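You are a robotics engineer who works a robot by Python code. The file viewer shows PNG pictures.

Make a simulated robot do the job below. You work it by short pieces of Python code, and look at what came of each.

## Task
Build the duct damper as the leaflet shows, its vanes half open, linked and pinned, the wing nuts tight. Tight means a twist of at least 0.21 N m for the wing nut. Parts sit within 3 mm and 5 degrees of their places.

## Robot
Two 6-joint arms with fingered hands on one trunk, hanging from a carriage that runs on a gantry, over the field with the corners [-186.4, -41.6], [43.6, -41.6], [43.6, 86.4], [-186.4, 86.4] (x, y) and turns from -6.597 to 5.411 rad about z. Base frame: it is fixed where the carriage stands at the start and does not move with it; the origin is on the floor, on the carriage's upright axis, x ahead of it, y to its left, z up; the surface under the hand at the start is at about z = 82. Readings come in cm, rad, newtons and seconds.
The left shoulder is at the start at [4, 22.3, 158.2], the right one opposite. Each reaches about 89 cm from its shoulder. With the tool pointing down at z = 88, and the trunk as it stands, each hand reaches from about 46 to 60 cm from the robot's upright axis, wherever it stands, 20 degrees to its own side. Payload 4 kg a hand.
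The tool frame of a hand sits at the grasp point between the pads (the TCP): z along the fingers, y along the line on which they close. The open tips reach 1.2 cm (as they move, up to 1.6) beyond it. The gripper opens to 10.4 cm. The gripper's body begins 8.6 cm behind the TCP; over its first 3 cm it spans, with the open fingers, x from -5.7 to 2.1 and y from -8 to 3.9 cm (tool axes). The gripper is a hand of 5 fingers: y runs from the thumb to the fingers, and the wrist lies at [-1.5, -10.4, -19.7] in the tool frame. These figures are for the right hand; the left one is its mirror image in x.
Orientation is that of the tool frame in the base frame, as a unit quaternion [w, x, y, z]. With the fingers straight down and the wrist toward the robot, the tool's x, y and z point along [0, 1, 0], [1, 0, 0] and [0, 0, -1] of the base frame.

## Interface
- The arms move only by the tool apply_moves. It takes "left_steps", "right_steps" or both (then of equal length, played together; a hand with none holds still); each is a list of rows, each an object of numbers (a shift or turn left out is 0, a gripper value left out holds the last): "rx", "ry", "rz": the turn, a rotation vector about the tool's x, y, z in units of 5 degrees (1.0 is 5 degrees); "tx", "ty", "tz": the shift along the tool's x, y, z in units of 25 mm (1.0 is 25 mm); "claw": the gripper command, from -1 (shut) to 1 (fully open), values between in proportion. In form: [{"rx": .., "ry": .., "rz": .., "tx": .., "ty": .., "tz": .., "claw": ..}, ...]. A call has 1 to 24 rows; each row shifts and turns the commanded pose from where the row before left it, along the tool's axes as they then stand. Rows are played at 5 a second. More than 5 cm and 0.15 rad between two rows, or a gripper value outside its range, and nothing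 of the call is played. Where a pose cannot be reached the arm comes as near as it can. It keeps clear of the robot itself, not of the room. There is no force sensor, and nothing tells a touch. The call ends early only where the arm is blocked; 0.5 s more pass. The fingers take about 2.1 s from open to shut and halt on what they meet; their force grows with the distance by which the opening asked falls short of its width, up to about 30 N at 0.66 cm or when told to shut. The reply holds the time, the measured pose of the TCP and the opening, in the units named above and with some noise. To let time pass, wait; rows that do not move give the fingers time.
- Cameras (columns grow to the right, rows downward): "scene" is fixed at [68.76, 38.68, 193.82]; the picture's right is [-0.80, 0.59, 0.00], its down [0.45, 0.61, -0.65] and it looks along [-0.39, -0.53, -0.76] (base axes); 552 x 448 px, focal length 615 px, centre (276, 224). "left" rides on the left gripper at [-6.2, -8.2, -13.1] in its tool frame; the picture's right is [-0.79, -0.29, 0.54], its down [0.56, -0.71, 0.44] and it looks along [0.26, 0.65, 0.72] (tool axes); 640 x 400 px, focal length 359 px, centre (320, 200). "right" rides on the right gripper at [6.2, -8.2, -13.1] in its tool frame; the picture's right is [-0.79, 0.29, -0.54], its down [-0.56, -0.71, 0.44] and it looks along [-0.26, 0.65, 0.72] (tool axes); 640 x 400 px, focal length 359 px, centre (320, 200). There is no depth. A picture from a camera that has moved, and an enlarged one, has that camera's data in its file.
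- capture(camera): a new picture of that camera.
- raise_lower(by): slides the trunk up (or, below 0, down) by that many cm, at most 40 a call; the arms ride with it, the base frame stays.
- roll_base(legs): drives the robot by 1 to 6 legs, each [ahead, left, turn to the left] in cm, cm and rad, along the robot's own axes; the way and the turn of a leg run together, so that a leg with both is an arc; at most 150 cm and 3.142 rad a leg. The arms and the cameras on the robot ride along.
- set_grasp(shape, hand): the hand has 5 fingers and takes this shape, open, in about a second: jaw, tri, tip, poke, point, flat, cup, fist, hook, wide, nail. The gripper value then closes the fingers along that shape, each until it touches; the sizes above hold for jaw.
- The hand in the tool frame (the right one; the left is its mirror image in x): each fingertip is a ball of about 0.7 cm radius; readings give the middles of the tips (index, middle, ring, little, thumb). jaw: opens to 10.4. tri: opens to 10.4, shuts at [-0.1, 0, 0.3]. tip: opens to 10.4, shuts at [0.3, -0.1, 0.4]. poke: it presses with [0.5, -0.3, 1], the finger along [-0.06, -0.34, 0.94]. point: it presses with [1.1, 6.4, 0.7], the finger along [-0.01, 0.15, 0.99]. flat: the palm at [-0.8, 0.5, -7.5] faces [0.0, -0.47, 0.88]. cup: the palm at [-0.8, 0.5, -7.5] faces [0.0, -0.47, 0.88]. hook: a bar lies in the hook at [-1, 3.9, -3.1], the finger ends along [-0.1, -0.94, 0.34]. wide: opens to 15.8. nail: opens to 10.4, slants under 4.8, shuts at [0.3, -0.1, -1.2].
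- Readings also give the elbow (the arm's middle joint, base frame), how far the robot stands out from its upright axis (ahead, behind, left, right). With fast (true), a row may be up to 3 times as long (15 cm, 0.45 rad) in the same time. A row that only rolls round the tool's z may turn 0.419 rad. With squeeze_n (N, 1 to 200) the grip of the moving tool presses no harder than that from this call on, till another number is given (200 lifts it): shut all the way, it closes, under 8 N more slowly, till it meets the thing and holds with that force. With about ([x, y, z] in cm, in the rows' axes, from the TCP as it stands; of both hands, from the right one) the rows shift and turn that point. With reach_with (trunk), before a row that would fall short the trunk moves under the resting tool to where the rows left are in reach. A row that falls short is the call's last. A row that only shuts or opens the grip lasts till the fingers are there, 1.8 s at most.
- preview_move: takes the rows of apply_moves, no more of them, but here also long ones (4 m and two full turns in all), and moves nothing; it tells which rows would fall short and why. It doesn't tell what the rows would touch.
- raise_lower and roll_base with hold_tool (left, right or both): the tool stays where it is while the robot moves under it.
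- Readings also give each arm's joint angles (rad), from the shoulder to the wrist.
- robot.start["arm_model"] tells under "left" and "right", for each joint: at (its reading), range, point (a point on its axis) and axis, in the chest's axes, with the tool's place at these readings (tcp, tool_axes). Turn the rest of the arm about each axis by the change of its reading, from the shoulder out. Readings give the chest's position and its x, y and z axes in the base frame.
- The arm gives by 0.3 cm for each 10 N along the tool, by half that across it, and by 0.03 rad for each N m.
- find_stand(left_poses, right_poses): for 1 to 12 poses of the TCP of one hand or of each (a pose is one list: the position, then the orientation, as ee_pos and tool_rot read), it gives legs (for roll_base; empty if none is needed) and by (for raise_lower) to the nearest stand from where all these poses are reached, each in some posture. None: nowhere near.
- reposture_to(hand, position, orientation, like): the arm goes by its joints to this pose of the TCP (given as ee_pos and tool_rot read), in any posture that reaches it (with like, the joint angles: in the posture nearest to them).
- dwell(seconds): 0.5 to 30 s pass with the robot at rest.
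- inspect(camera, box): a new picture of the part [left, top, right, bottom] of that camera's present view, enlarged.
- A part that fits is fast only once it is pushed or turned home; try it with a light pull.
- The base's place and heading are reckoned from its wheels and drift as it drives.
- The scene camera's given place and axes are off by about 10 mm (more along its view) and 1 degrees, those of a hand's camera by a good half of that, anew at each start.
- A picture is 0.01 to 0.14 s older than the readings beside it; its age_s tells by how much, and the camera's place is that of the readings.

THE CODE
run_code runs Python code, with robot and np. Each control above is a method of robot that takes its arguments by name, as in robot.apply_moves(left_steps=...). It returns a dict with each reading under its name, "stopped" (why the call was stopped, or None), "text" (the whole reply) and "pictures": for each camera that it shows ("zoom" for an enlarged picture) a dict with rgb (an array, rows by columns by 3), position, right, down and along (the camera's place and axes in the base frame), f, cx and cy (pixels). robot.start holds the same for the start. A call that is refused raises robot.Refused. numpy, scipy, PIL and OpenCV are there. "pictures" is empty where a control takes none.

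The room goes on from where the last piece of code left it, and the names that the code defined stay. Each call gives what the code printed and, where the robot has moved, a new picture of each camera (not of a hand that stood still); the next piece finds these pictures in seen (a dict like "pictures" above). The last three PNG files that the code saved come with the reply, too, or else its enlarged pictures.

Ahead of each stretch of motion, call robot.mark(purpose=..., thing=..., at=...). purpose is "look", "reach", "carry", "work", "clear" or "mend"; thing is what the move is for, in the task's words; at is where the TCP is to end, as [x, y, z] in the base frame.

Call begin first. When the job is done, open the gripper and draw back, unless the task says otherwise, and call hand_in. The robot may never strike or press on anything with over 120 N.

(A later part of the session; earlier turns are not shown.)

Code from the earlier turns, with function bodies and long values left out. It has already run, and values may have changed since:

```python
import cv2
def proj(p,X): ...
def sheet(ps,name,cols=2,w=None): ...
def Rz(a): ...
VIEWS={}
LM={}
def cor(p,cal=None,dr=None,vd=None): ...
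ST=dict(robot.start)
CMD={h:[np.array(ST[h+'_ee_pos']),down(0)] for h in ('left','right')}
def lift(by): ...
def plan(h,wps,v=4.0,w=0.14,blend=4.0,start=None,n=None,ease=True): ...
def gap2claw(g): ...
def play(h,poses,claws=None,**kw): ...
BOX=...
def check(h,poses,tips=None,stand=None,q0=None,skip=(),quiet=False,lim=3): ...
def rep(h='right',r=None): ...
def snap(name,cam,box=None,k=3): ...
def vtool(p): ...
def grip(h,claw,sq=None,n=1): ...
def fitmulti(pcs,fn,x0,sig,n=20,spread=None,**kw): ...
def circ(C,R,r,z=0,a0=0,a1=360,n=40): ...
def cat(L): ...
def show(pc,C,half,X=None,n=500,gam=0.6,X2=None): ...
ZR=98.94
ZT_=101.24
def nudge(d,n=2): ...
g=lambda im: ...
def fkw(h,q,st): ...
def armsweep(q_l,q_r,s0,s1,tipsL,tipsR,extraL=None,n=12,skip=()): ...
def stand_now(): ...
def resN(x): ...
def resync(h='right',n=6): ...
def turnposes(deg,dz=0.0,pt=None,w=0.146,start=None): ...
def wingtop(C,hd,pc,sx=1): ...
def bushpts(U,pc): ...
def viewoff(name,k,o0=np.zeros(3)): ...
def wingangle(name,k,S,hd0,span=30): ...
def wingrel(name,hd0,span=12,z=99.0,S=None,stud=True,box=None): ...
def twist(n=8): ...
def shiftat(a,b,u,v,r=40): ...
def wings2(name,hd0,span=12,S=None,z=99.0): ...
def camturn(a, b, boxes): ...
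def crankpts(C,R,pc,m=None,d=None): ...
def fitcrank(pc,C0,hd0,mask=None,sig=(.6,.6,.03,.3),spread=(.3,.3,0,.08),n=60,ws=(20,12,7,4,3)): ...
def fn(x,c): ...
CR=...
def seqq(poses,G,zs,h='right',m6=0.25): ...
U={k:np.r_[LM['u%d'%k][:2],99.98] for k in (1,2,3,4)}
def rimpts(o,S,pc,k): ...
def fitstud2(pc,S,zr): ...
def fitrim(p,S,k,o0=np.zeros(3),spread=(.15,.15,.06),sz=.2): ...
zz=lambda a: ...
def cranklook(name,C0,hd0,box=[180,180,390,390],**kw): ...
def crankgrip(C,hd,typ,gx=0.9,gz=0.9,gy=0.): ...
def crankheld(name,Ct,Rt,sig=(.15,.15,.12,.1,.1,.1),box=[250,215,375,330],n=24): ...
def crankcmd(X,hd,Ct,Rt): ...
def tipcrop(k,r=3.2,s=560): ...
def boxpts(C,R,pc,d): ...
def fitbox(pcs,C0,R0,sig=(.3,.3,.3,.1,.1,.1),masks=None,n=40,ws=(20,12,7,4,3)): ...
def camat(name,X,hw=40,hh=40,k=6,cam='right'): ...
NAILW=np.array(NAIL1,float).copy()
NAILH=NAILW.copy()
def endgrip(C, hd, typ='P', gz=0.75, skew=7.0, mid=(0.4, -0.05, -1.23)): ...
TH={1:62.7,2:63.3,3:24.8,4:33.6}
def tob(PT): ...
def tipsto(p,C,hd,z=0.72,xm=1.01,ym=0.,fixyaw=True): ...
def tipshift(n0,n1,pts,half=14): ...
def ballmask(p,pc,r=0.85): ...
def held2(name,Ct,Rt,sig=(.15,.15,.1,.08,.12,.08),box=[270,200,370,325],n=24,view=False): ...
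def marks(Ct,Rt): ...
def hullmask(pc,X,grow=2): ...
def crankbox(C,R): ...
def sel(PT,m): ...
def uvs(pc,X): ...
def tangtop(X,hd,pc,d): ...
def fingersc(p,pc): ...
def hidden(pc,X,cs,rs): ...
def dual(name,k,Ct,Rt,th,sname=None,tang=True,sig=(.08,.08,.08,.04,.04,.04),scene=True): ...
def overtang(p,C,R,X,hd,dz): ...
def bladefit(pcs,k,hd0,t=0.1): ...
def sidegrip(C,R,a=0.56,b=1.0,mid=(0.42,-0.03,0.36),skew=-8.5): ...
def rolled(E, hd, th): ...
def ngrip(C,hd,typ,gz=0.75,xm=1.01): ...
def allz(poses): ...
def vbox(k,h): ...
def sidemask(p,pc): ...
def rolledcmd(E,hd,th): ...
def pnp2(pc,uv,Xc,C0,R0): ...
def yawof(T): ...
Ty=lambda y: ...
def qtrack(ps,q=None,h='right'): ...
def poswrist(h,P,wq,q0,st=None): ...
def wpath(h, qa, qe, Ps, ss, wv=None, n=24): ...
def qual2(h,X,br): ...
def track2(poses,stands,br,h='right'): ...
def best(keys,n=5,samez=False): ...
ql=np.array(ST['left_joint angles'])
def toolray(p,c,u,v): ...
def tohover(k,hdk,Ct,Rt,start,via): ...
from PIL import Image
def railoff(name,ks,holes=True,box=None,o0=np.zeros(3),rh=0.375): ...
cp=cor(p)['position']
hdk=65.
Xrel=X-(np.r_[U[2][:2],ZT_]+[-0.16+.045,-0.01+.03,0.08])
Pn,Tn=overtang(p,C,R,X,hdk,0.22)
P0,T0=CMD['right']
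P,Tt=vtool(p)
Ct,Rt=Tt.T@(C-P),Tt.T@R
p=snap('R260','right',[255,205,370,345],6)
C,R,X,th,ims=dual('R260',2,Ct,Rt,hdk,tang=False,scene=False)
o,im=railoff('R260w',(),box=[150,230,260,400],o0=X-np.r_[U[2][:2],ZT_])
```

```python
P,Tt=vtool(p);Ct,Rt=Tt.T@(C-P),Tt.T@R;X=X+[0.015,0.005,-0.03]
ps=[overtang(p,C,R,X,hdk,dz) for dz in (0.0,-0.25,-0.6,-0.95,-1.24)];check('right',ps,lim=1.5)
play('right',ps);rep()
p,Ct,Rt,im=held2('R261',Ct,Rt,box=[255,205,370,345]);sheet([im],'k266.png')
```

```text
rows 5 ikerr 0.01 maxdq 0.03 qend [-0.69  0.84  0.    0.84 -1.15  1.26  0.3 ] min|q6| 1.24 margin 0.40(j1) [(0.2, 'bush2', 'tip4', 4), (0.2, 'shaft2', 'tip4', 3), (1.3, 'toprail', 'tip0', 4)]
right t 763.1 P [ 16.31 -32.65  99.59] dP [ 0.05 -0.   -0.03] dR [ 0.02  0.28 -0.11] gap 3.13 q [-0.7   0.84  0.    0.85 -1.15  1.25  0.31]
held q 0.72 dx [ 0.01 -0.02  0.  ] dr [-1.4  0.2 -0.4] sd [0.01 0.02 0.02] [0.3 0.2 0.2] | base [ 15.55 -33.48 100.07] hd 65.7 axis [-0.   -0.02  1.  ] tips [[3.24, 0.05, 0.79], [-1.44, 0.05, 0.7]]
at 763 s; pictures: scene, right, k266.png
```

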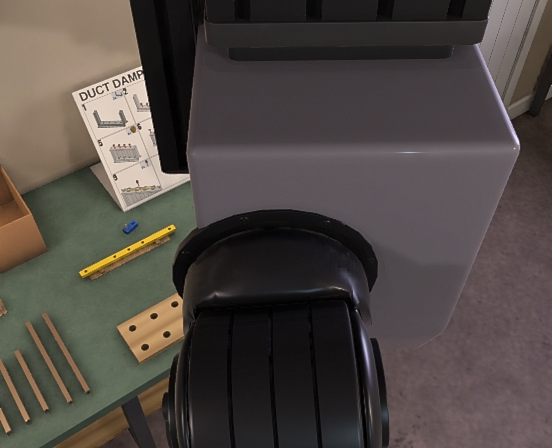

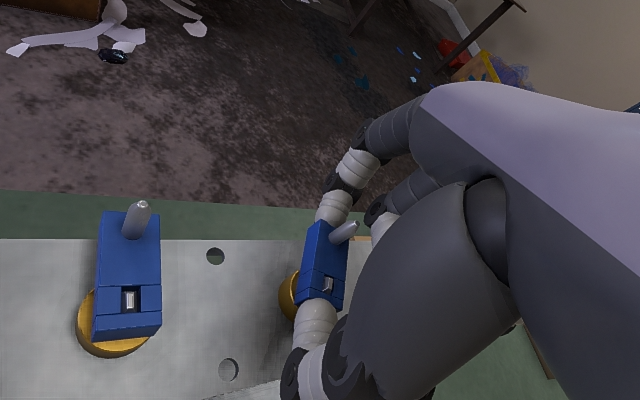

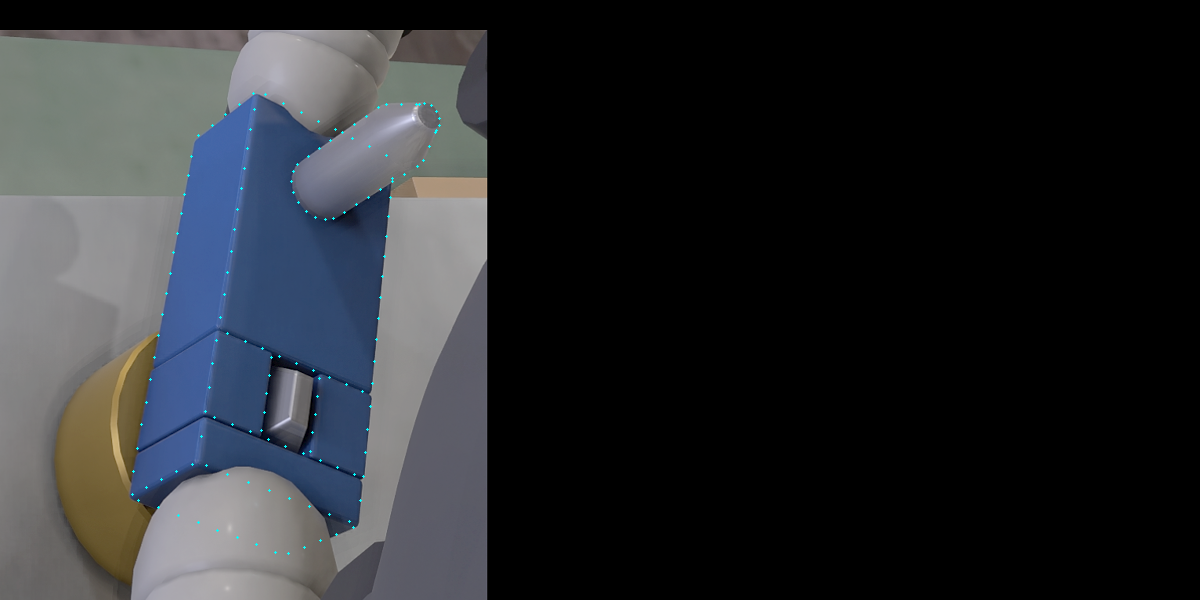

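```python
nudge([0,0,-0.18],1)
robot.mark(purpose='work',thing='turn the crank and its vane to half open',at=[16.0,-32.3,99.4])
a=turnposes(99.5-65.7,0.05,Ct,w=0.11);b=turnposes(-9.0,0,Ct,w=0.09,start=a[-1]);check('right',a+b,lim=1)
play('right',a+[a[-1]]+b);rep()
p,Ct,Rt,im=held2('R262',Ct,Rt,box=[255,205,370,345])
pw=snap('R262w','right',[0,180,320,400],4);sheet([im,g(pw['rgb'])],'k267.png')
```

```text
rows 11 ikerr 0.01 maxdq 0.08 qend [-0.63  0.87  0.    0.88 -1.47  1.35  0.14] min|q6| 1.28 margin 0.48(j1) [(-0.1, 'bush2', 'tip4', 0), (0.2, 'shaft2', 'tip4', 0)]
right t 766.6 P [ 15.85 -32.47  99.57] dP [-0.01 -0.05  0.08] dR [-0.08 -0.03 -0.25] gap 3.12 q [-0.63  0.87  0.    0.89 -1.46  1.35  0.15]
held q 0.68 dx [-0.02  0.   -0.05] dr [ 1.1  0.1 -0.2] sd [0.01 0.02 0.02] [0.3 0.2 0.2] | base [ 15.51 -33.53 100.09] hd 90.5 axis [ 0.01 -0.    1.  ] tips [[3.31, 0.03, 0.76], [-1.38, 0.17, 0.7]]
at 767 s; pictures: scene, right
```

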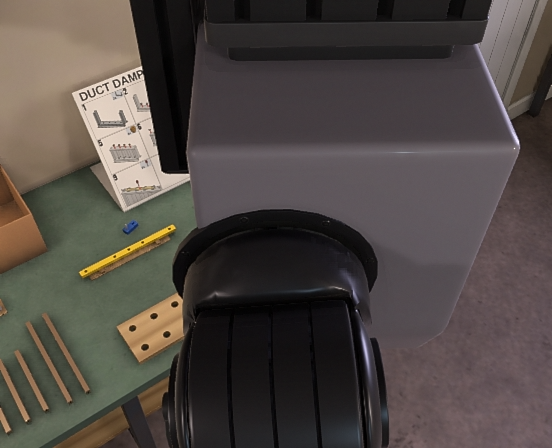

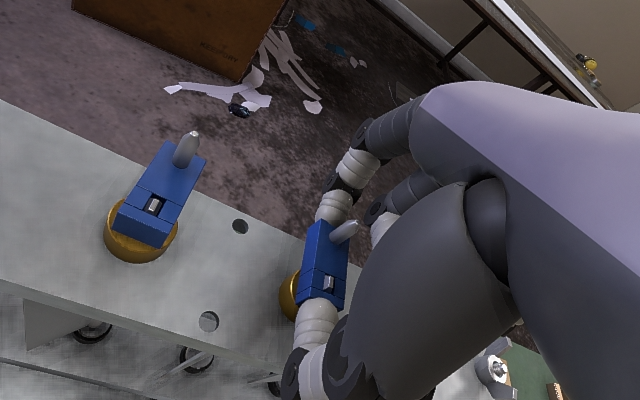

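```python
h,ims=bladefit([cor(pw)],2,45);h3_,ims3=bladefit([cor(pw)],3,45);o,im2=railoff('R262w',(3,),o0=np.array([-.08,-.08,.04]))
sheet([im]+ims+ims3,'k268.png')
```

```text
blade 2 q 0.83 hd 46.6 sd 0.6 [-0.03 -0.  ]
blade 3 q 0.81 hd 45.0 sd 0.8 [-0.04  0.01]
railoff q 0.86 [-0.07 -0.08  0.02] [0.01 0.01 0.02]
at 767 s; pictures: k268.png
```

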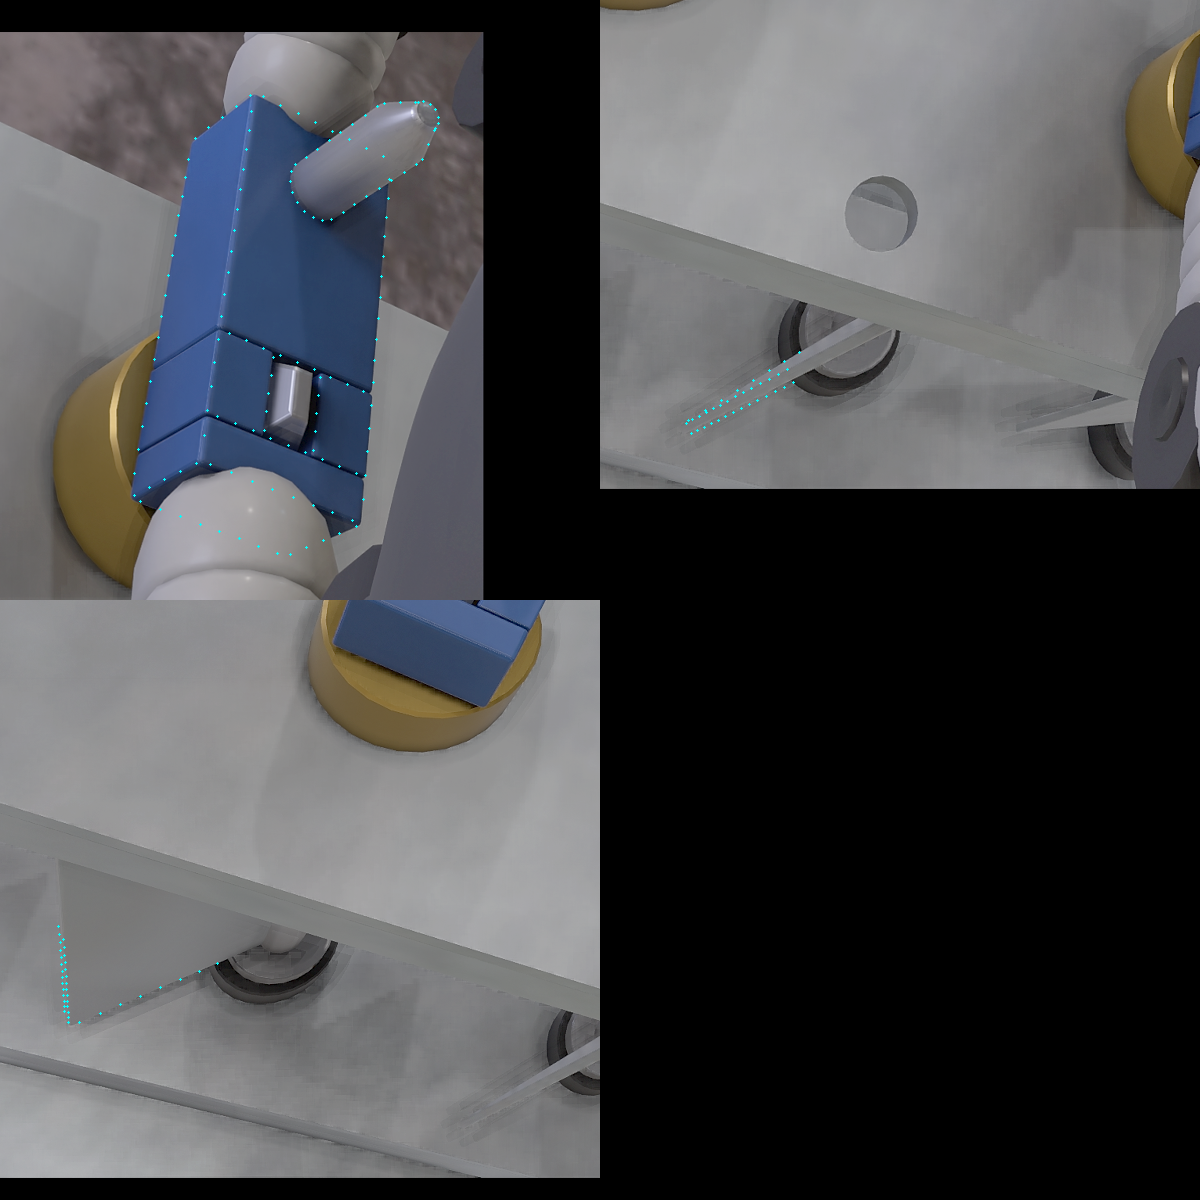

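```python
BOX['crankT2']=([14.8,-34.2,99.9],[16.4,-30.6,101.25]);BOX['pinT2']=([15.3,-31.6,101],[15.95,-31.0,102.7]);BOX['vane2']=vbox(2,45)
P0,T0=CMD['right'];s0=stand_now();by=133.5-s0[3];s2=s0[:3]+(133.5,)
Pg,Tg=tob(ngrip(*CR[1],'S'));Ph=Pg+[0,0,2.6-by]
ps=plan('right',[(P0+[0,0,5],T0),(np.array([24,-40,108.]),Rz(np.radians(-25))@T0),(Ph,Tg)],v=3.5,w=0.14,blend=3)
q=check('right',ps,tips=NAILW);print(armsweep(ql,q,s0,s2,ST['left_fingertips'],NAILW,n=10))
check('right',[(Pg,Tg)],tips=NAILW,stand=s2,q0=q,lim=5);print(ST['trunk travel left (down, up)'] if 'trunk travel left (down, up)' in ST else '',fkw('left',ql,s2)[0])
```

```text
rows 13 ikerr 0.01 maxdq 0.16 qend [-0.1   0.99  0.    0.85 -1.22  1.14  1.36] min|q6| 1.14 margin 0.30(j1) [(0.8, 'pinT2', 'tip0', 0), (1.0, 'crankT2', 'tip4', 0), (1.3, 'shaft2', 'tip4', 0), (1.9, 'bush2', 'tip4', 0), (2.9, 'shaft1', 'f3', 0)]
[(2.6, 'table', 'right', 'tip4', np.float64(1.0)), (4.5, 'leaf3', 'right', 'f3', np.float64(0.9)), (5.9, 'leaf4', 'right', 'f3', np.float64(0.8))]
rows 1 ikerr 0.00 maxdq 0.11 qend [-0.03  0.92  0.    0.74 -1.28  1.17  1.3 ] min|q6| 1.17 margin 0.70(j4) [(-0.0, 'table', 'tip4', 0), (2.0, 'apron', 'tip4', 0), (2.4, 'leaf0', 'f3', 0), (2.7, 'leaf1', 'tip3', 0), (3.0, 'link', 'nailj', 0)]
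[-79.6, 0.4] [92.35 14.95 93.75]
at 767 s; pictures: none, as the robot has not moved
```

```python
robot.mark(purpose='clear',thing='blue crank on tang 2',at=[15.9,-32.4,104.5])
grip('right',gap2claw(4.6))
robot.mark(purpose='reach',thing='last blue crank',at=[40.1,-56.8,81.5])
play('right',ps);lift(by);resync('right');rep()
p,C,hd=cranklook('R263',*CR[1],box=[190,170,410,390]);print(ST['right_fingertips'])
```

```text
resync [0.03 0.07 0.09] [ 0.04 -0.02 -0.  ] sd [0.05 0.03 0.05]
right t 775.2 P [ 40.23 -56.79  84.14] dP [-0.05 -0.03 -0.05] dR [ 0.03 -0.01 -0.02] gap 4.42 q [-0.1   0.98  0.    0.85 -1.22  1.15  1.37]
crank q 0.79 [ 39.16 -56.67  82.  ] hd 18.4
tips in crank frame [[3.89, 0.02, 3.45], [0.41, -1.4, 6.92], [-2.11, -0.07, 3.46]]
[[0.84, 2.84, -1.24], [-1.03, -0.33, -4.8], [-2.63, -0.69, -5.65], [-4.23, -0.83, -6.27], [-0.06, -3.1, -1.41]]
at 775 s; pictures: scene, right, left, R263.png
```

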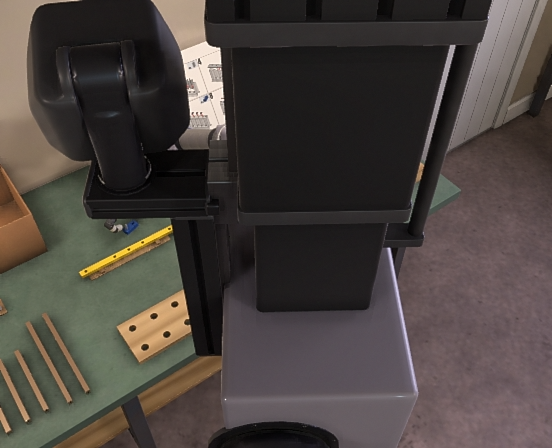

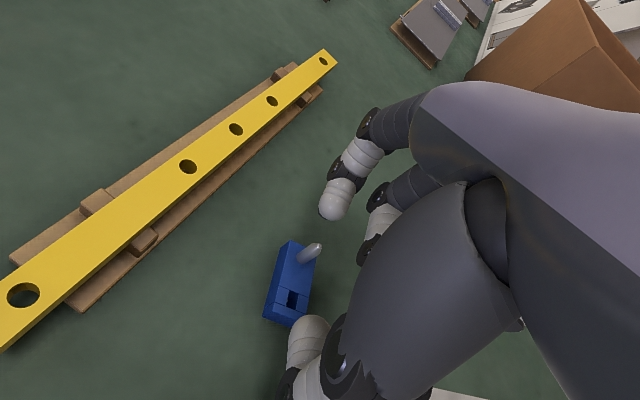

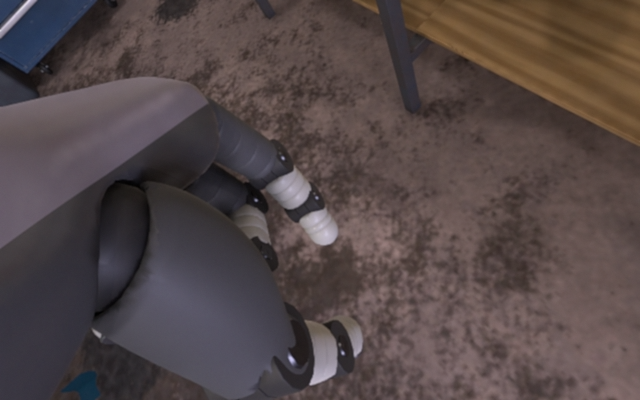

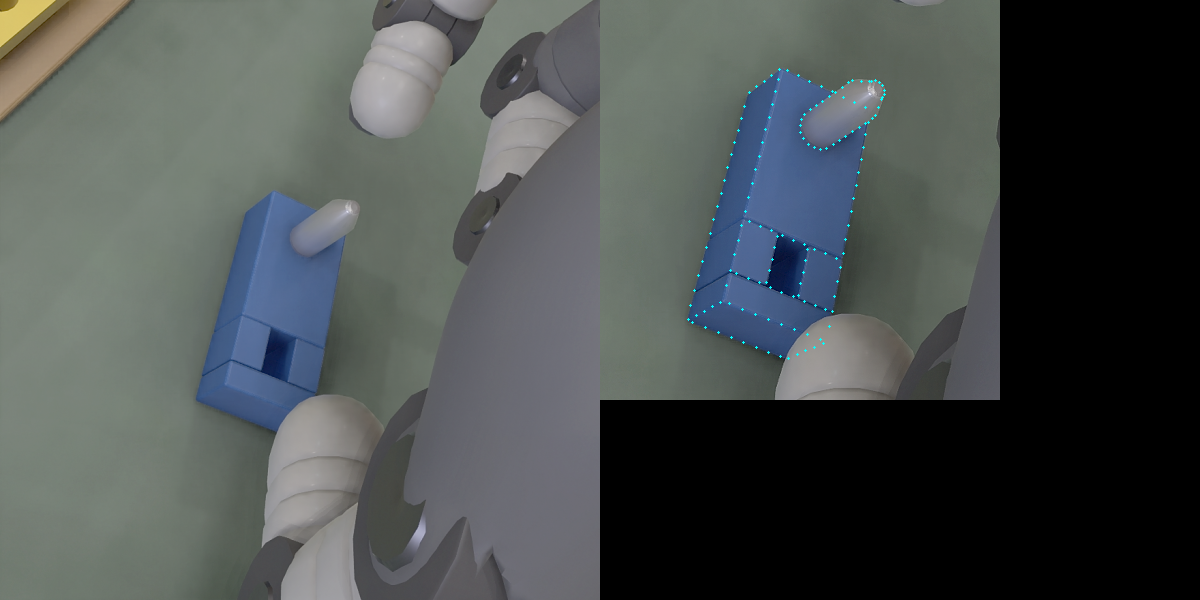

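```python
pl=snap('R263L','right',[0,30,360,370],3)
CtS,RtS=Ct.copy(),Rt.copy()
Pg,Tg=tipsto(p,C,hd,0.6,xm=1.0,ym=0.04)
play('right',plan('right',[(Pg+[0,0,1.4],Tg),(Pg,Tg)],v=0.9,blend=0.5))
grip('right',-1,6,2);rep()
p,Ct,Rt,im0=held2('R264',CtS,RtS,n=40);sheet([im0],'k269.png')
```

```text
yaw corr -0.9 shift [ 0.08  0.1  -2.86]
right t 777.4 P [ 40.38 -56.88  81.44] dP [ 0.02 -0.22  0.11] dR [-0.07  0.09  0.13] gap 3.36 q [-0.03  0.92  0.    0.74 -1.28  1.15  1.31]
held q 0.72 dx [ 0.23 -0.17 -0.04] dr [-1.  -0.7  1. ] sd [0.01 0.02 0.02] [0.3 0.2 0.2] | base [ 39.1  -56.71  82.02] hd 18.7 axis [0.01 0.   1.  ] tips [[3.3, -0.07, 0.72], [-1.36, -0.03, 0.79]]
at 777 s; pictures: scene, right, k269.png
```

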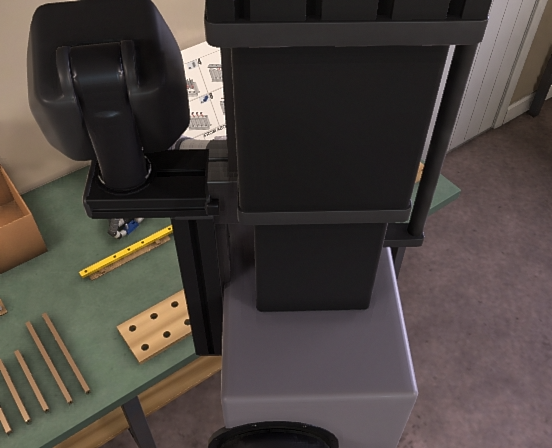

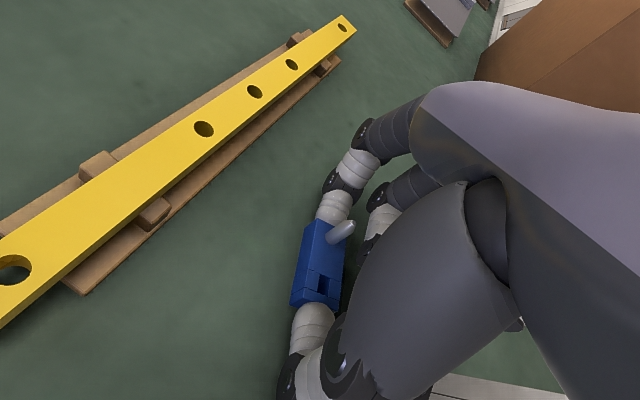

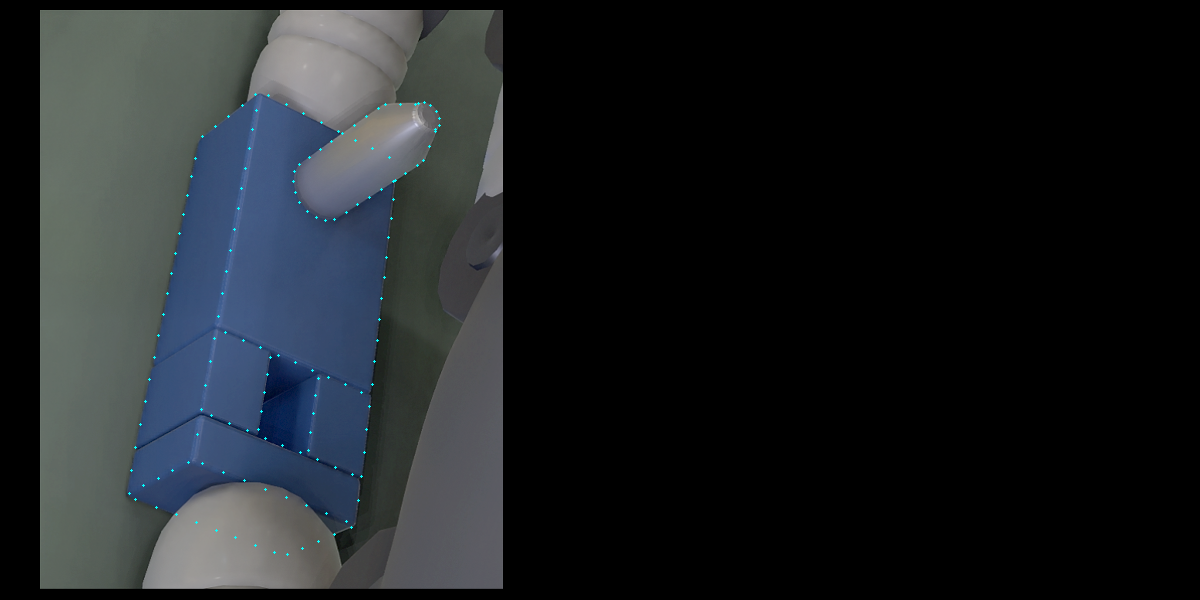

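```python
robot.mark(purpose='carry',thing='blue crank onto tang 1',at=[23.3,-32.6,99.4])
P0,T0=CMD['right'];play('right',[(P0+[0,0,z],T0) for z in (0.5,1.3,2.1)]);rep()
p,Ct,Rt,im=held2('R265',Ct,Rt);sheet([im],'k270.png')
by=162.3-stand_now()[3];s2=stand_now()[:3]+(162.3,);P1=CMD['right'][0]+[0,0,by]
via=[(31,-44,109,.55)];ps=tohover(1,TH[1]+1.5,Ct,Rt,(P1,T0),via);q=check('right',ps,tips=NAILH,stand=s2)
Pd,Td=crankcmd(U[1],64,Ct,Rt);check('right',[(Pd,Td)]+turnposes(36,0,Ct,start=(Pd,Td)),tips=NAILH,stand=s2,q0=q);print(BOX['nutR'])
```

```text
right t 778.5 P [ 40.35 -56.78  83.42] dP [-0.   -0.11 -0.01] dR [-0.04 -0.07  0.07] gap 3.15 q [-0.09  0.97  0.    0.83 -1.23  1.13  1.37]
held q 0.71 dx [-0.05  0.08  0.01] dr [-0.4 -0.2 -1.2] sd [0.01 0.02 0.02] [0.3 0.2 0.2] | base [ 39.16 -56.64  83.99] hd 19.8 axis [-0.    0.01  1.  ] tips [[3.23, -0.08, 0.71], [-1.34, -0.09, 0.66]]
rows 13 ikerr 0.00 maxdq 0.10 qend [-0.71  0.88  0.    1.11 -1.2   1.14  0.6 ] min|q6| 1.07 margin 0.39(j1) [(1.0, 'shaft1', 'tip4', 12), (1.9, 'bush1', 'tip4', 12), (2.0, 'nutR', 'tip0', 12), (2.9, 'toprail', 'tip4', 12)]
rows 7 ikerr 0.00 maxdq 0.10 qend [-0.53  0.83  0.    1.07 -1.7   1.4   0.3 ] min|q6| 1.17 margin 0.50(j1) [(-0.1, 'bush1', 'tip4', 0), (0.0, 'shaft1', 'tip4', 0), (0.8, 'nutR', 'f3', 0), (1.0, 'toprail', 'tip4', 0), (1.3, 'studR', 'f3', 2)]
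([26.7, -35.1, 98.9], [28.4, -31.7, 100.75])
at 779 s; pictures: scene, right, k270.png
```

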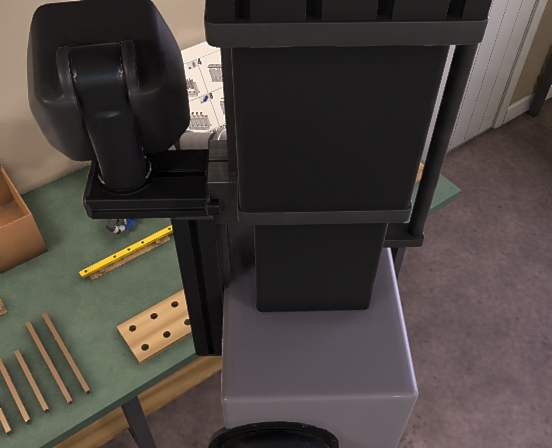

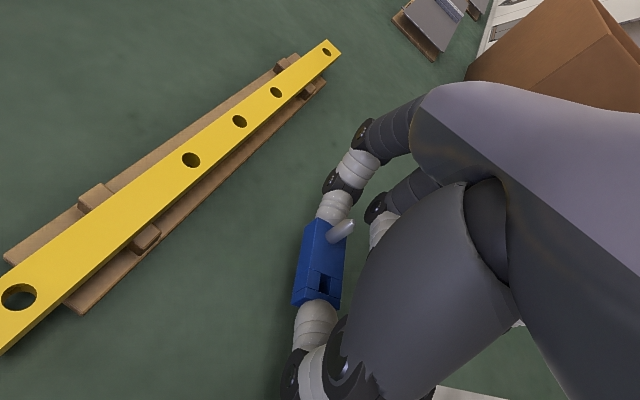

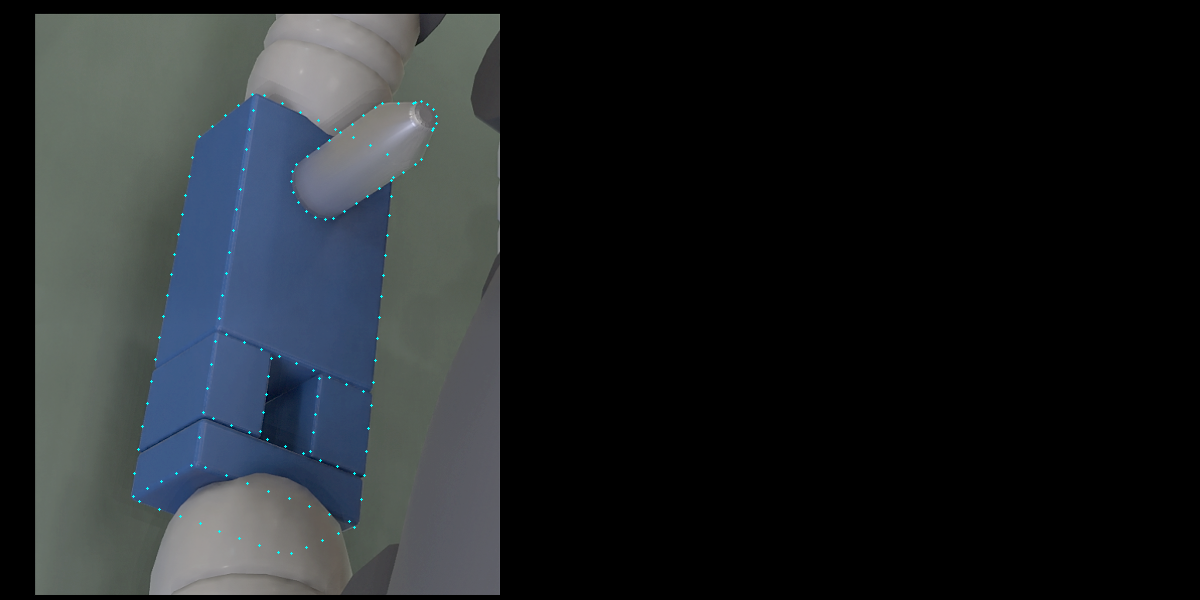

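```python
lift(by)
ps=tohover(1,TH[1]+1.5,Ct,Rt,CMD['right'],via);play('right',ps);rep()
p,Ct,Rt,im=held2('R266',Ct,Rt,box=[235,205,365,345])
C,R,X,th,ims=dual('R266',1,Ct,Rt,TH[1]+1.5,scene=False)
pw=snap('R266w','right',[0,200,320,400],4);sheet(ims,'k271.png')
```

```text
right t 785.7 P [ 24.3  -33.02 101.28] dP [ 0.   -0.01 -0.09] dR [0.05 0.02 0.12] gap 3.12 q [-0.71  0.89  0.    1.11 -1.21  1.14  0.6 ]
held q 0.72 dx [0.07 0.01 0.06] dr [-0.4  0.4  1.6] sd [0.01 0.02 0.02] [0.3 0.2 0.2] | base [ 23.28 -33.74 101.79] hd 62.8 axis [ 0.   -0.01  1.  ] tips [[3.22, -0.06, 0.75], [-1.39, -0.11, 0.7]]
bush q 0.68 [-0.05  0.06  0.  ]
dual q 0.80 dC [ 0.01  0.01 -0.02] dr [ 0.1 -0.1 -0. ] oh [-0.12  0.03  0.12] os [-0.08  0.04] tang [-0.03 -0.02] th 61.1 | tang tip in crank [-0.1   0.87 -0.42] hd 62.7 axis [ 0.   -0.01  1.  ] tips [[3.21, -0.05, 0.77], [-1.4, -0.1, 0.72]]
at 786 s; pictures: scene, right, left, k271.png
```

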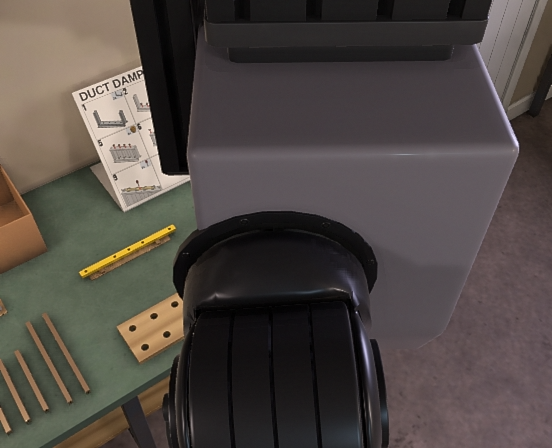

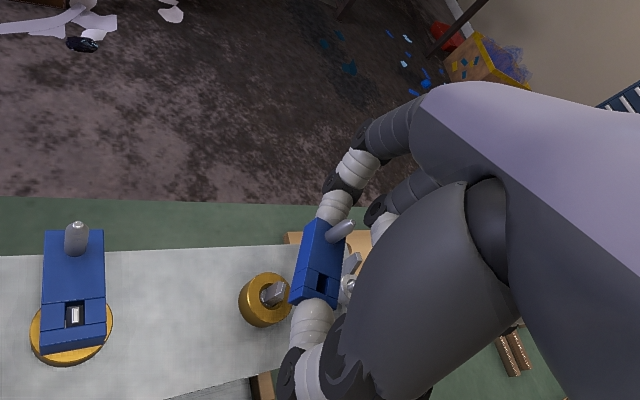

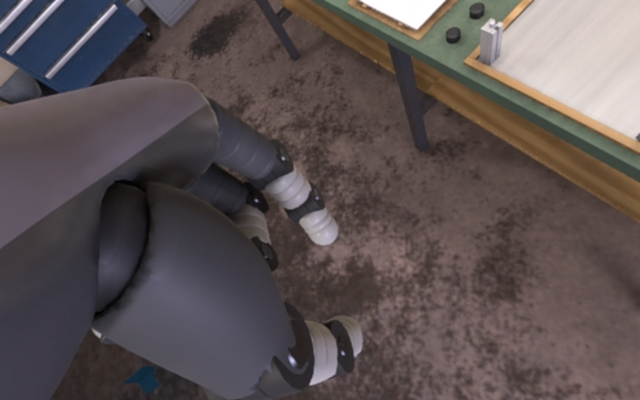

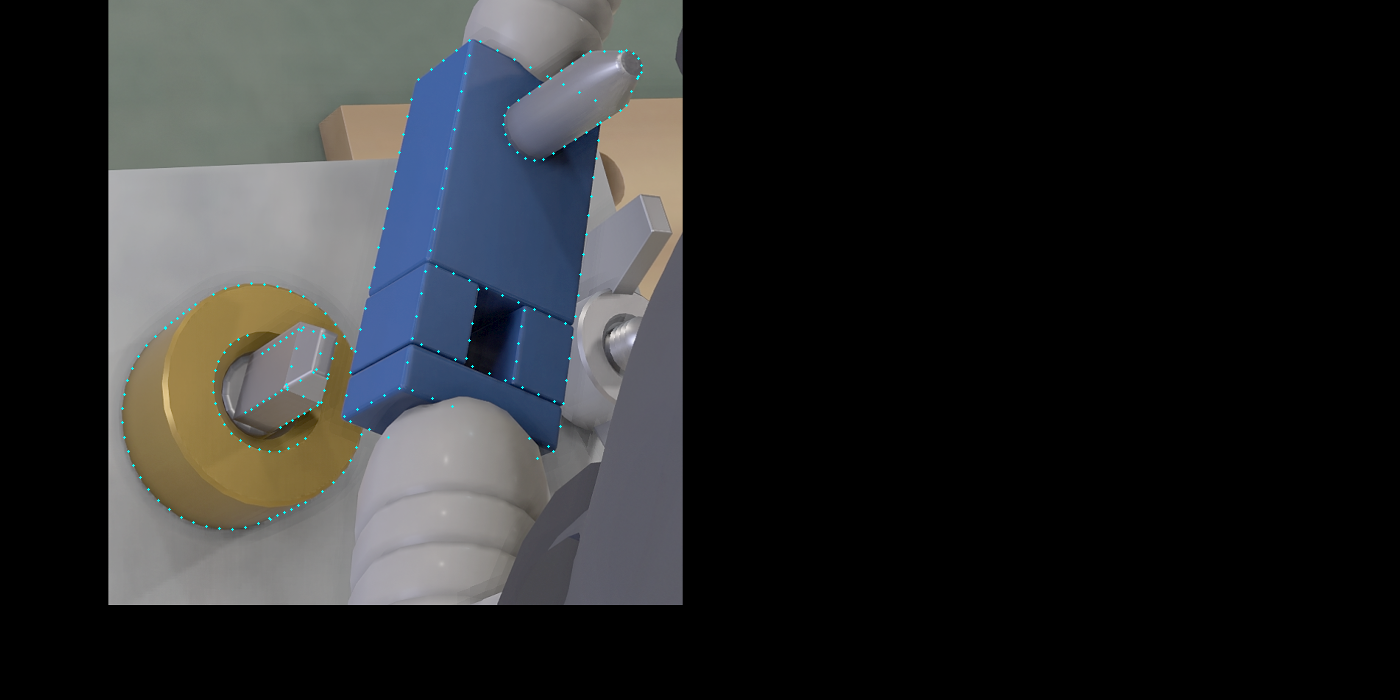

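```python
cp=cor(p)['position'];X=X+(X-cp)*((ZT_+0.06-X[2])/(X[2]-cp[2]))+[0.02,0.025,0];print(X,R.T@(X-C));hdk=62.5
Pn,Tn=overtang(p,C,R,X,hdk,0.24)
P0,T0=CMD['right'];play('right',[((P0+Pn)/2+[0,0,0.1],Tn),(Pn,Tn)]);rep()
P,Tt=vtool(p);Ct,Rt=Tt.T@(C-P),Tt.T@R
p=snap('R267','right',[255,205,370,345],6)
C,R,X,th,ims=dual('R267',1,Ct,Rt,hdk,tang=False,scene=False);sheet(ims,'k272.png')
```

```text
[ 22.52 -33.38 101.3 ] [-0.05  0.84 -0.48]
right t 786.5 P [ 23.55 -32.69 101.11] dP [ 0.03 -0.02 -0.02] dR [-0.09 -0.06 -0.18] gap 3.12 q [-0.74  0.88  0.    1.12 -1.18  1.11  0.58]
bush q 0.47 [0.05 0.02 0.  ]
dual q 0.75 dC [ 0.    0.01 -0.01] dr [-0.3  0.4 -0.4] oh [-0.02 -0.01  0.11] os [-0.08  0.04] tang [0. 0.] th 62.5 | tang tip in crank [-0.03 -0.07 -0.25] hd 61.8 axis [0.01 0.01 1.  ] tips [[3.19, -0.03, 0.8], [-1.41, -0.11, 0.71]]
at 786 s; pictures: scene, right, k272.png
```

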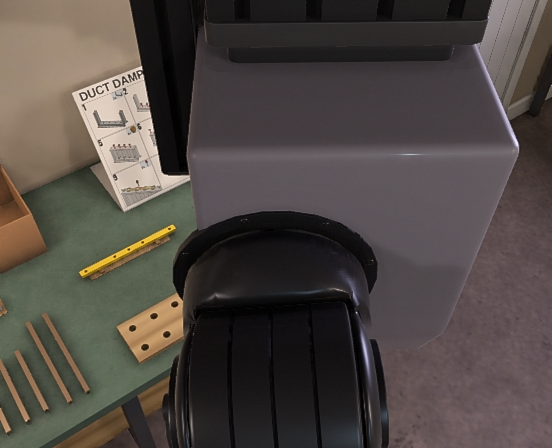

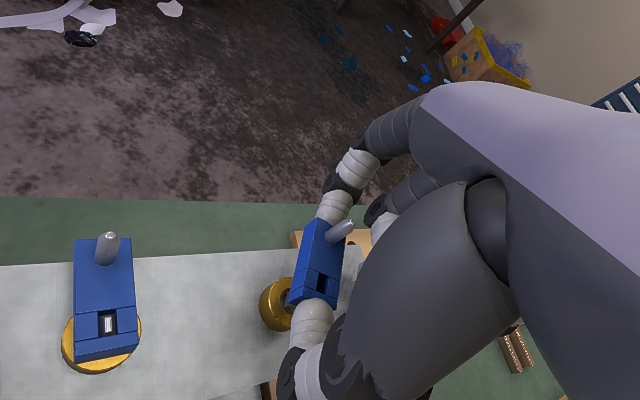

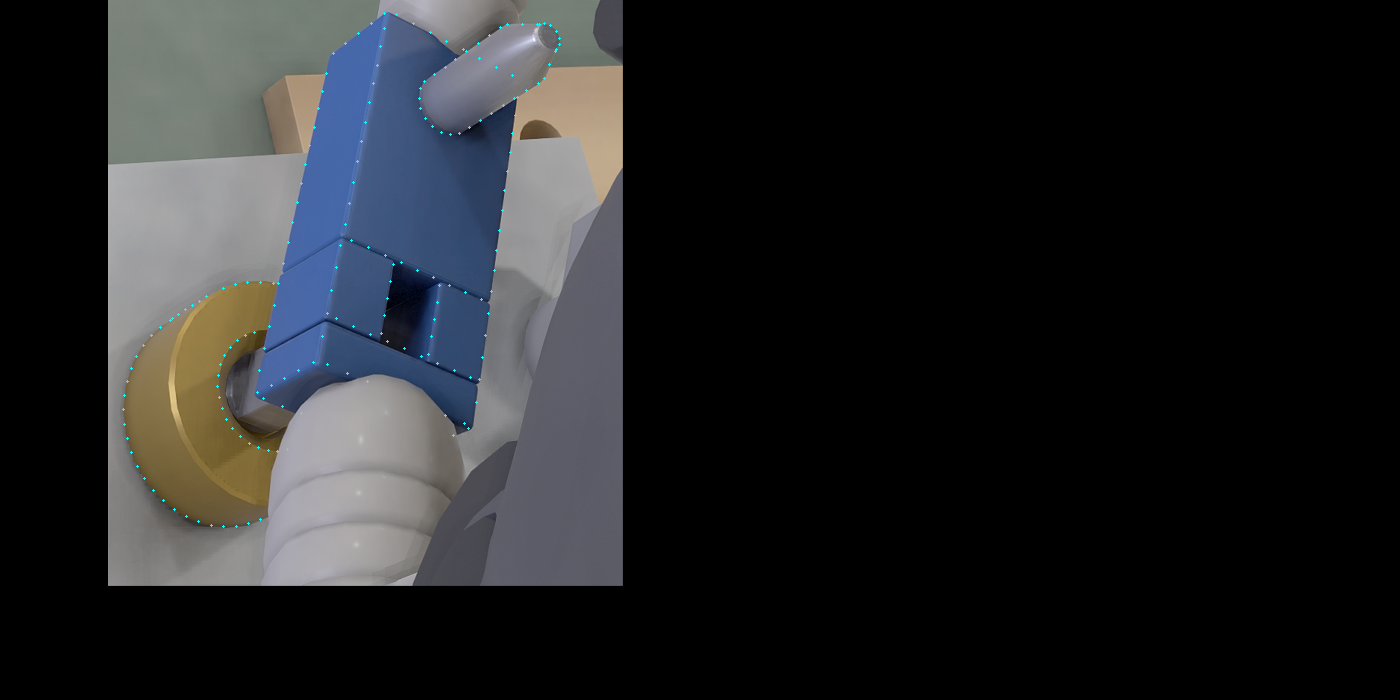

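```python
P,Tt=vtool(p);Ct,Rt=Tt.T@(C-P),Tt.T@R;X=X+[0.015,0.01,-0.04]
ps=[overtang(p,C,R,X,hdk,dz) for dz in (0.05,-0.25,-0.6,-0.95,-1.24)]
play('right',ps);rep()
p,Ct,Rt,im=held2('R268',Ct,Rt,box=[255,205,370,345]);sheet([im],'k273.png')
```

```text
right t 787.7 P [ 23.53 -32.68  99.53] dP [-0.05  0.02 -0.08] dR [ 0.14 -0.15  0.05] gap 3.13 q [-0.66  0.83  0.    1.03 -1.24  1.17  0.54]
held q 0.74 dx [ 0.   -0.01 -0.02] dr [-0.   0.1 -0.2] sd [0.01 0.02 0.02] [0.3 0.2 0.2] | base [ 22.52 -33.4  100.03] hd 62.9 axis [-0.   -0.01  1.  ] tips [[3.2, -0.04, 0.77], [-1.4, -0.11, 0.69]]
at 788 s; pictures: scene, right, k273.png
```

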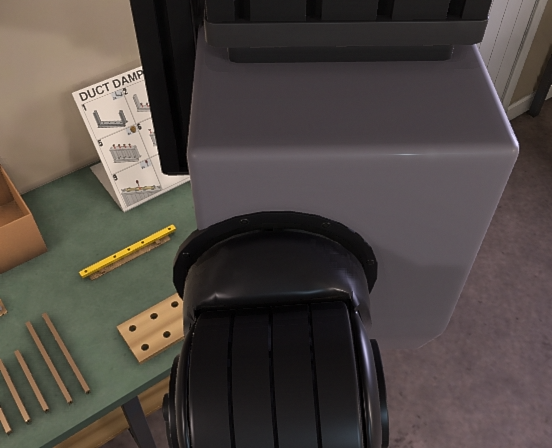

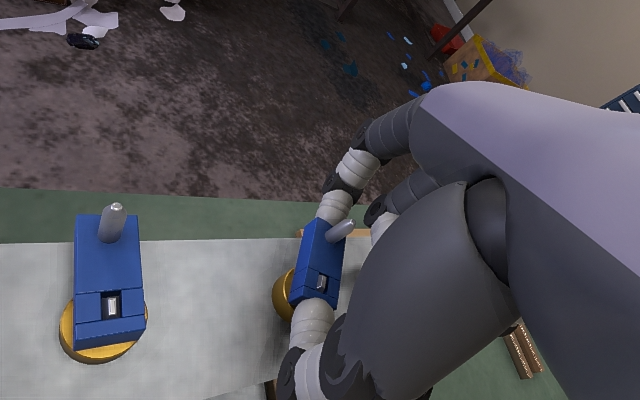

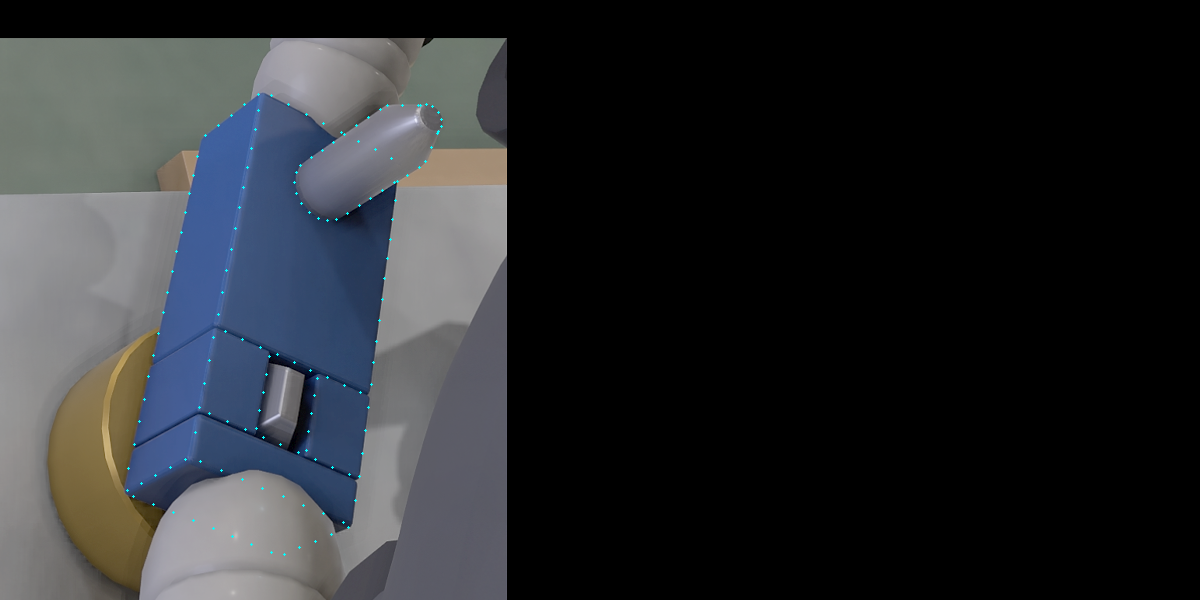

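```python
nudge([0,0,-0.17],1)
robot.mark(purpose='work',thing='turn the crank and its vane to half open',at=[23.1,-32.4,99.4])
a=turnposes(98.8-62.9,0.05,Ct,w=0.11);b=turnposes(-9.0,0,Ct,w=0.09,start=a[-1])
play('right',a+[a[-1]]+b);rep()
p,Ct,Rt,im=held2('R269',Ct,Rt,box=[255,205,370,345])
pw=snap('R269w','right',[0,100,320,400],4)
h,ims=bladefit([cor(pw)],1,45);h2_,ims2=bladefit([cor(pw)],2,45);sheet([im]+ims+ims2,'k274.png')
```

```text
right t 791.0 P [ 23.19 -32.48  99.46] dP [ 0.04 -0.15 -0.02] dR [ 0.01 -0.04  0.28] gap 3.11 q [-0.56  0.84  0.    1.05 -1.58  1.35  0.36]
held q 0.62 dx [-0.06  0.05 -0.05] dr [ 0.7  0.1 -1.3] sd [0.01 0.02 0.03] [0.3 0.2 0.2] | base [ 22.68 -33.53 100.02] hd 91.4 axis [0.01 0.01 1.  ] tips [[3.16, -0.05, 0.76], [-1.38, -0.1, 0.81]]
blade 1 q 0.92 hd 44.1 sd 0.6 [ 0.02 -0.06]
blade 2 q 0.86 hd 42.5 sd 1.2 [ 0.01 -0.09]
at 791 s; pictures: scene, right, k274.png
```

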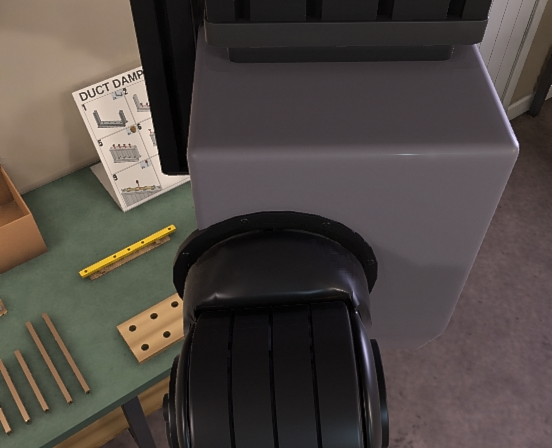

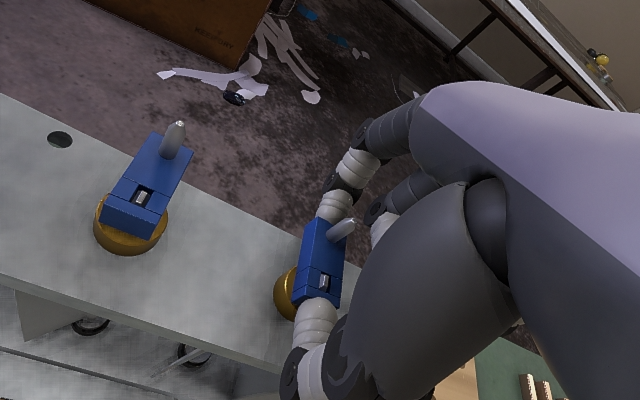

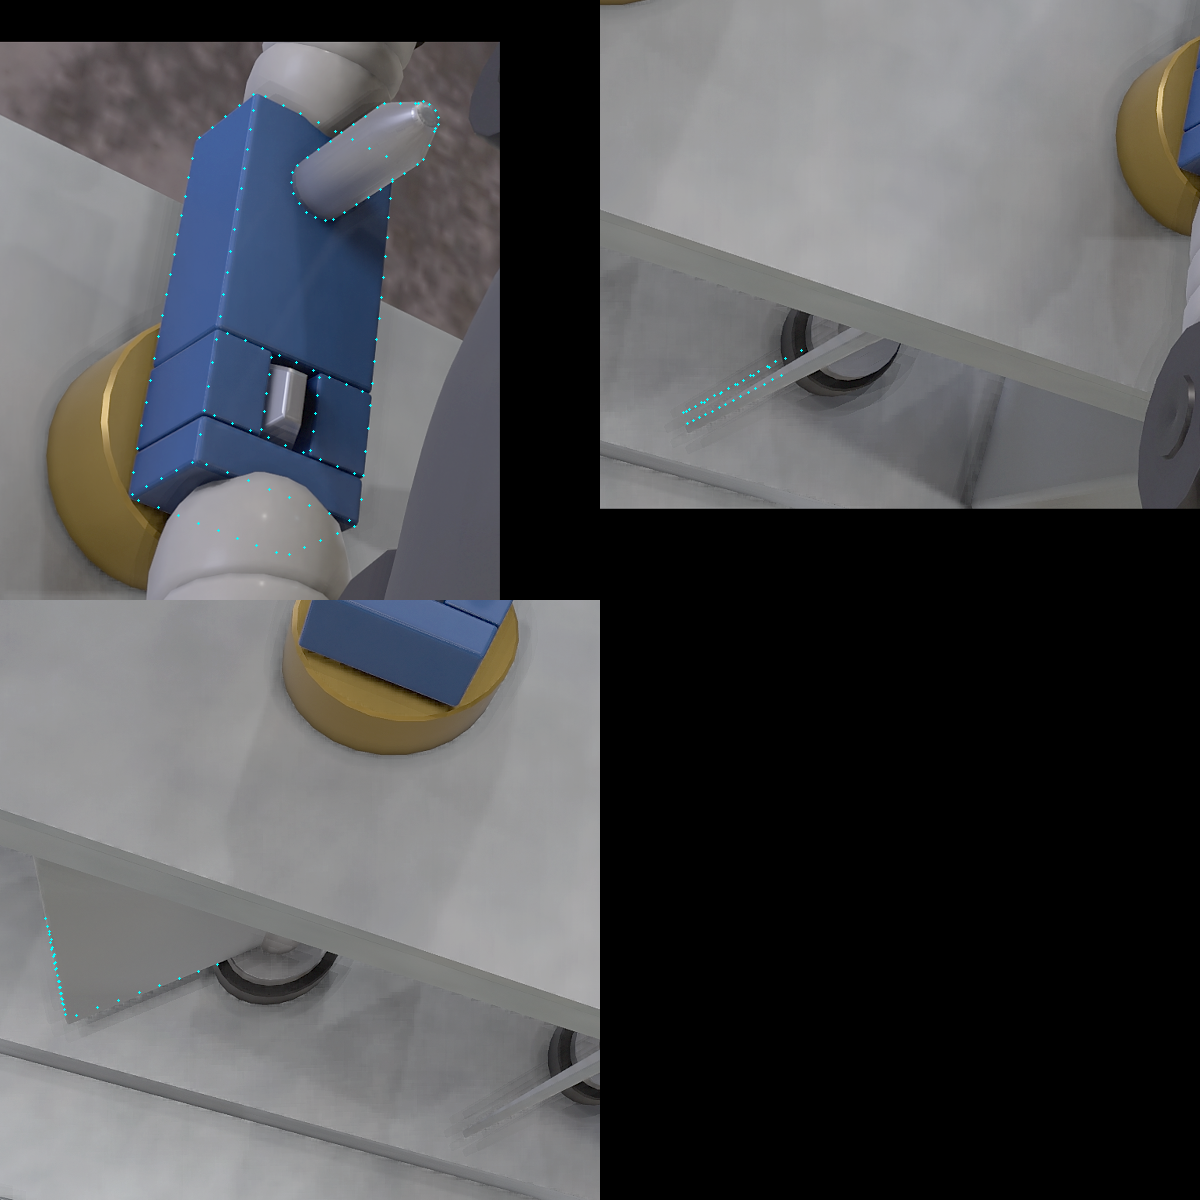

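```python
Xp=np.array([-14,-32.5,82.5]);ims=[];PV=[]
for k,pv in VIEWS.items():
    if pv['cam']=='left': continue
    c=cor(pv);d=(Xp-c['position'])@c['along']
    if d<=0: continue
    u,v=proj(c,Xp);r=3.2*c['f']/d;H,W=pv['rgb'].shape[:2]
    if r<u<W-r and r<v<H-r and r>35:
        a=pv['rgb'][int(v-r):int(v+r),int(u-r):int(u+r)].astype(float);red=((a[...,0]>1.8*a[...,1]+10)).mean()
        if red>0.02: PV.append((k,int(r),round(red,3)))
print(PV)
for k,r,_ in sorted(PV,key=lambda a:-a[1])[:8]:
    im=show(cor(VIEWS[k]),Xp,3.8,None,450);cv2.putText(im,k,(5,20),0,.7,(255,255,0),2);ims.append(im)
Image.fromarray(np.vstack([np.hstack(ims[:4]),np.hstack((ims[4:]+[ims[0]*0]*4)[:4])])).save('k275.png')
```

```text
[('S0', 76, np.float64(0.068)), ('R19', 107, np.float64(0.074)), ('R20', 120, np.float64(0.077)), ('R23', 135, np.float64(0.071)), ('R26', 134, np.float64(0.071)), ('R34s', 76, np.float64(0.068)), ('R45', 171, np.float64(0.073)), ('S15', 76, np.float64(0.067)), ('S51', 51, np.float64(0.067)), ('R52', 261, np.float64(0.071)), ('S54', 51, np.float64(0.067)), ('S55', 51, np.float64(0.067)), ('S85', 38, np.float64(0.065)), ('S86', 51, np.float64(0.067)), ('S104', 51, np.float64(0.067)), ('S105', 38, np.float64(0.065)), ('R106', 68, np.float64(0.073)), ('S126', 51, np.float64(0.068)), ('R166', 161, np.float64(0.069)), ('R178r', 99, np.float64(0.088)), ('R186r', 161, np.float64(0.087)), ('R187', 162, np.float64(0.087))]
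at 791 s; pictures: k275.png
```

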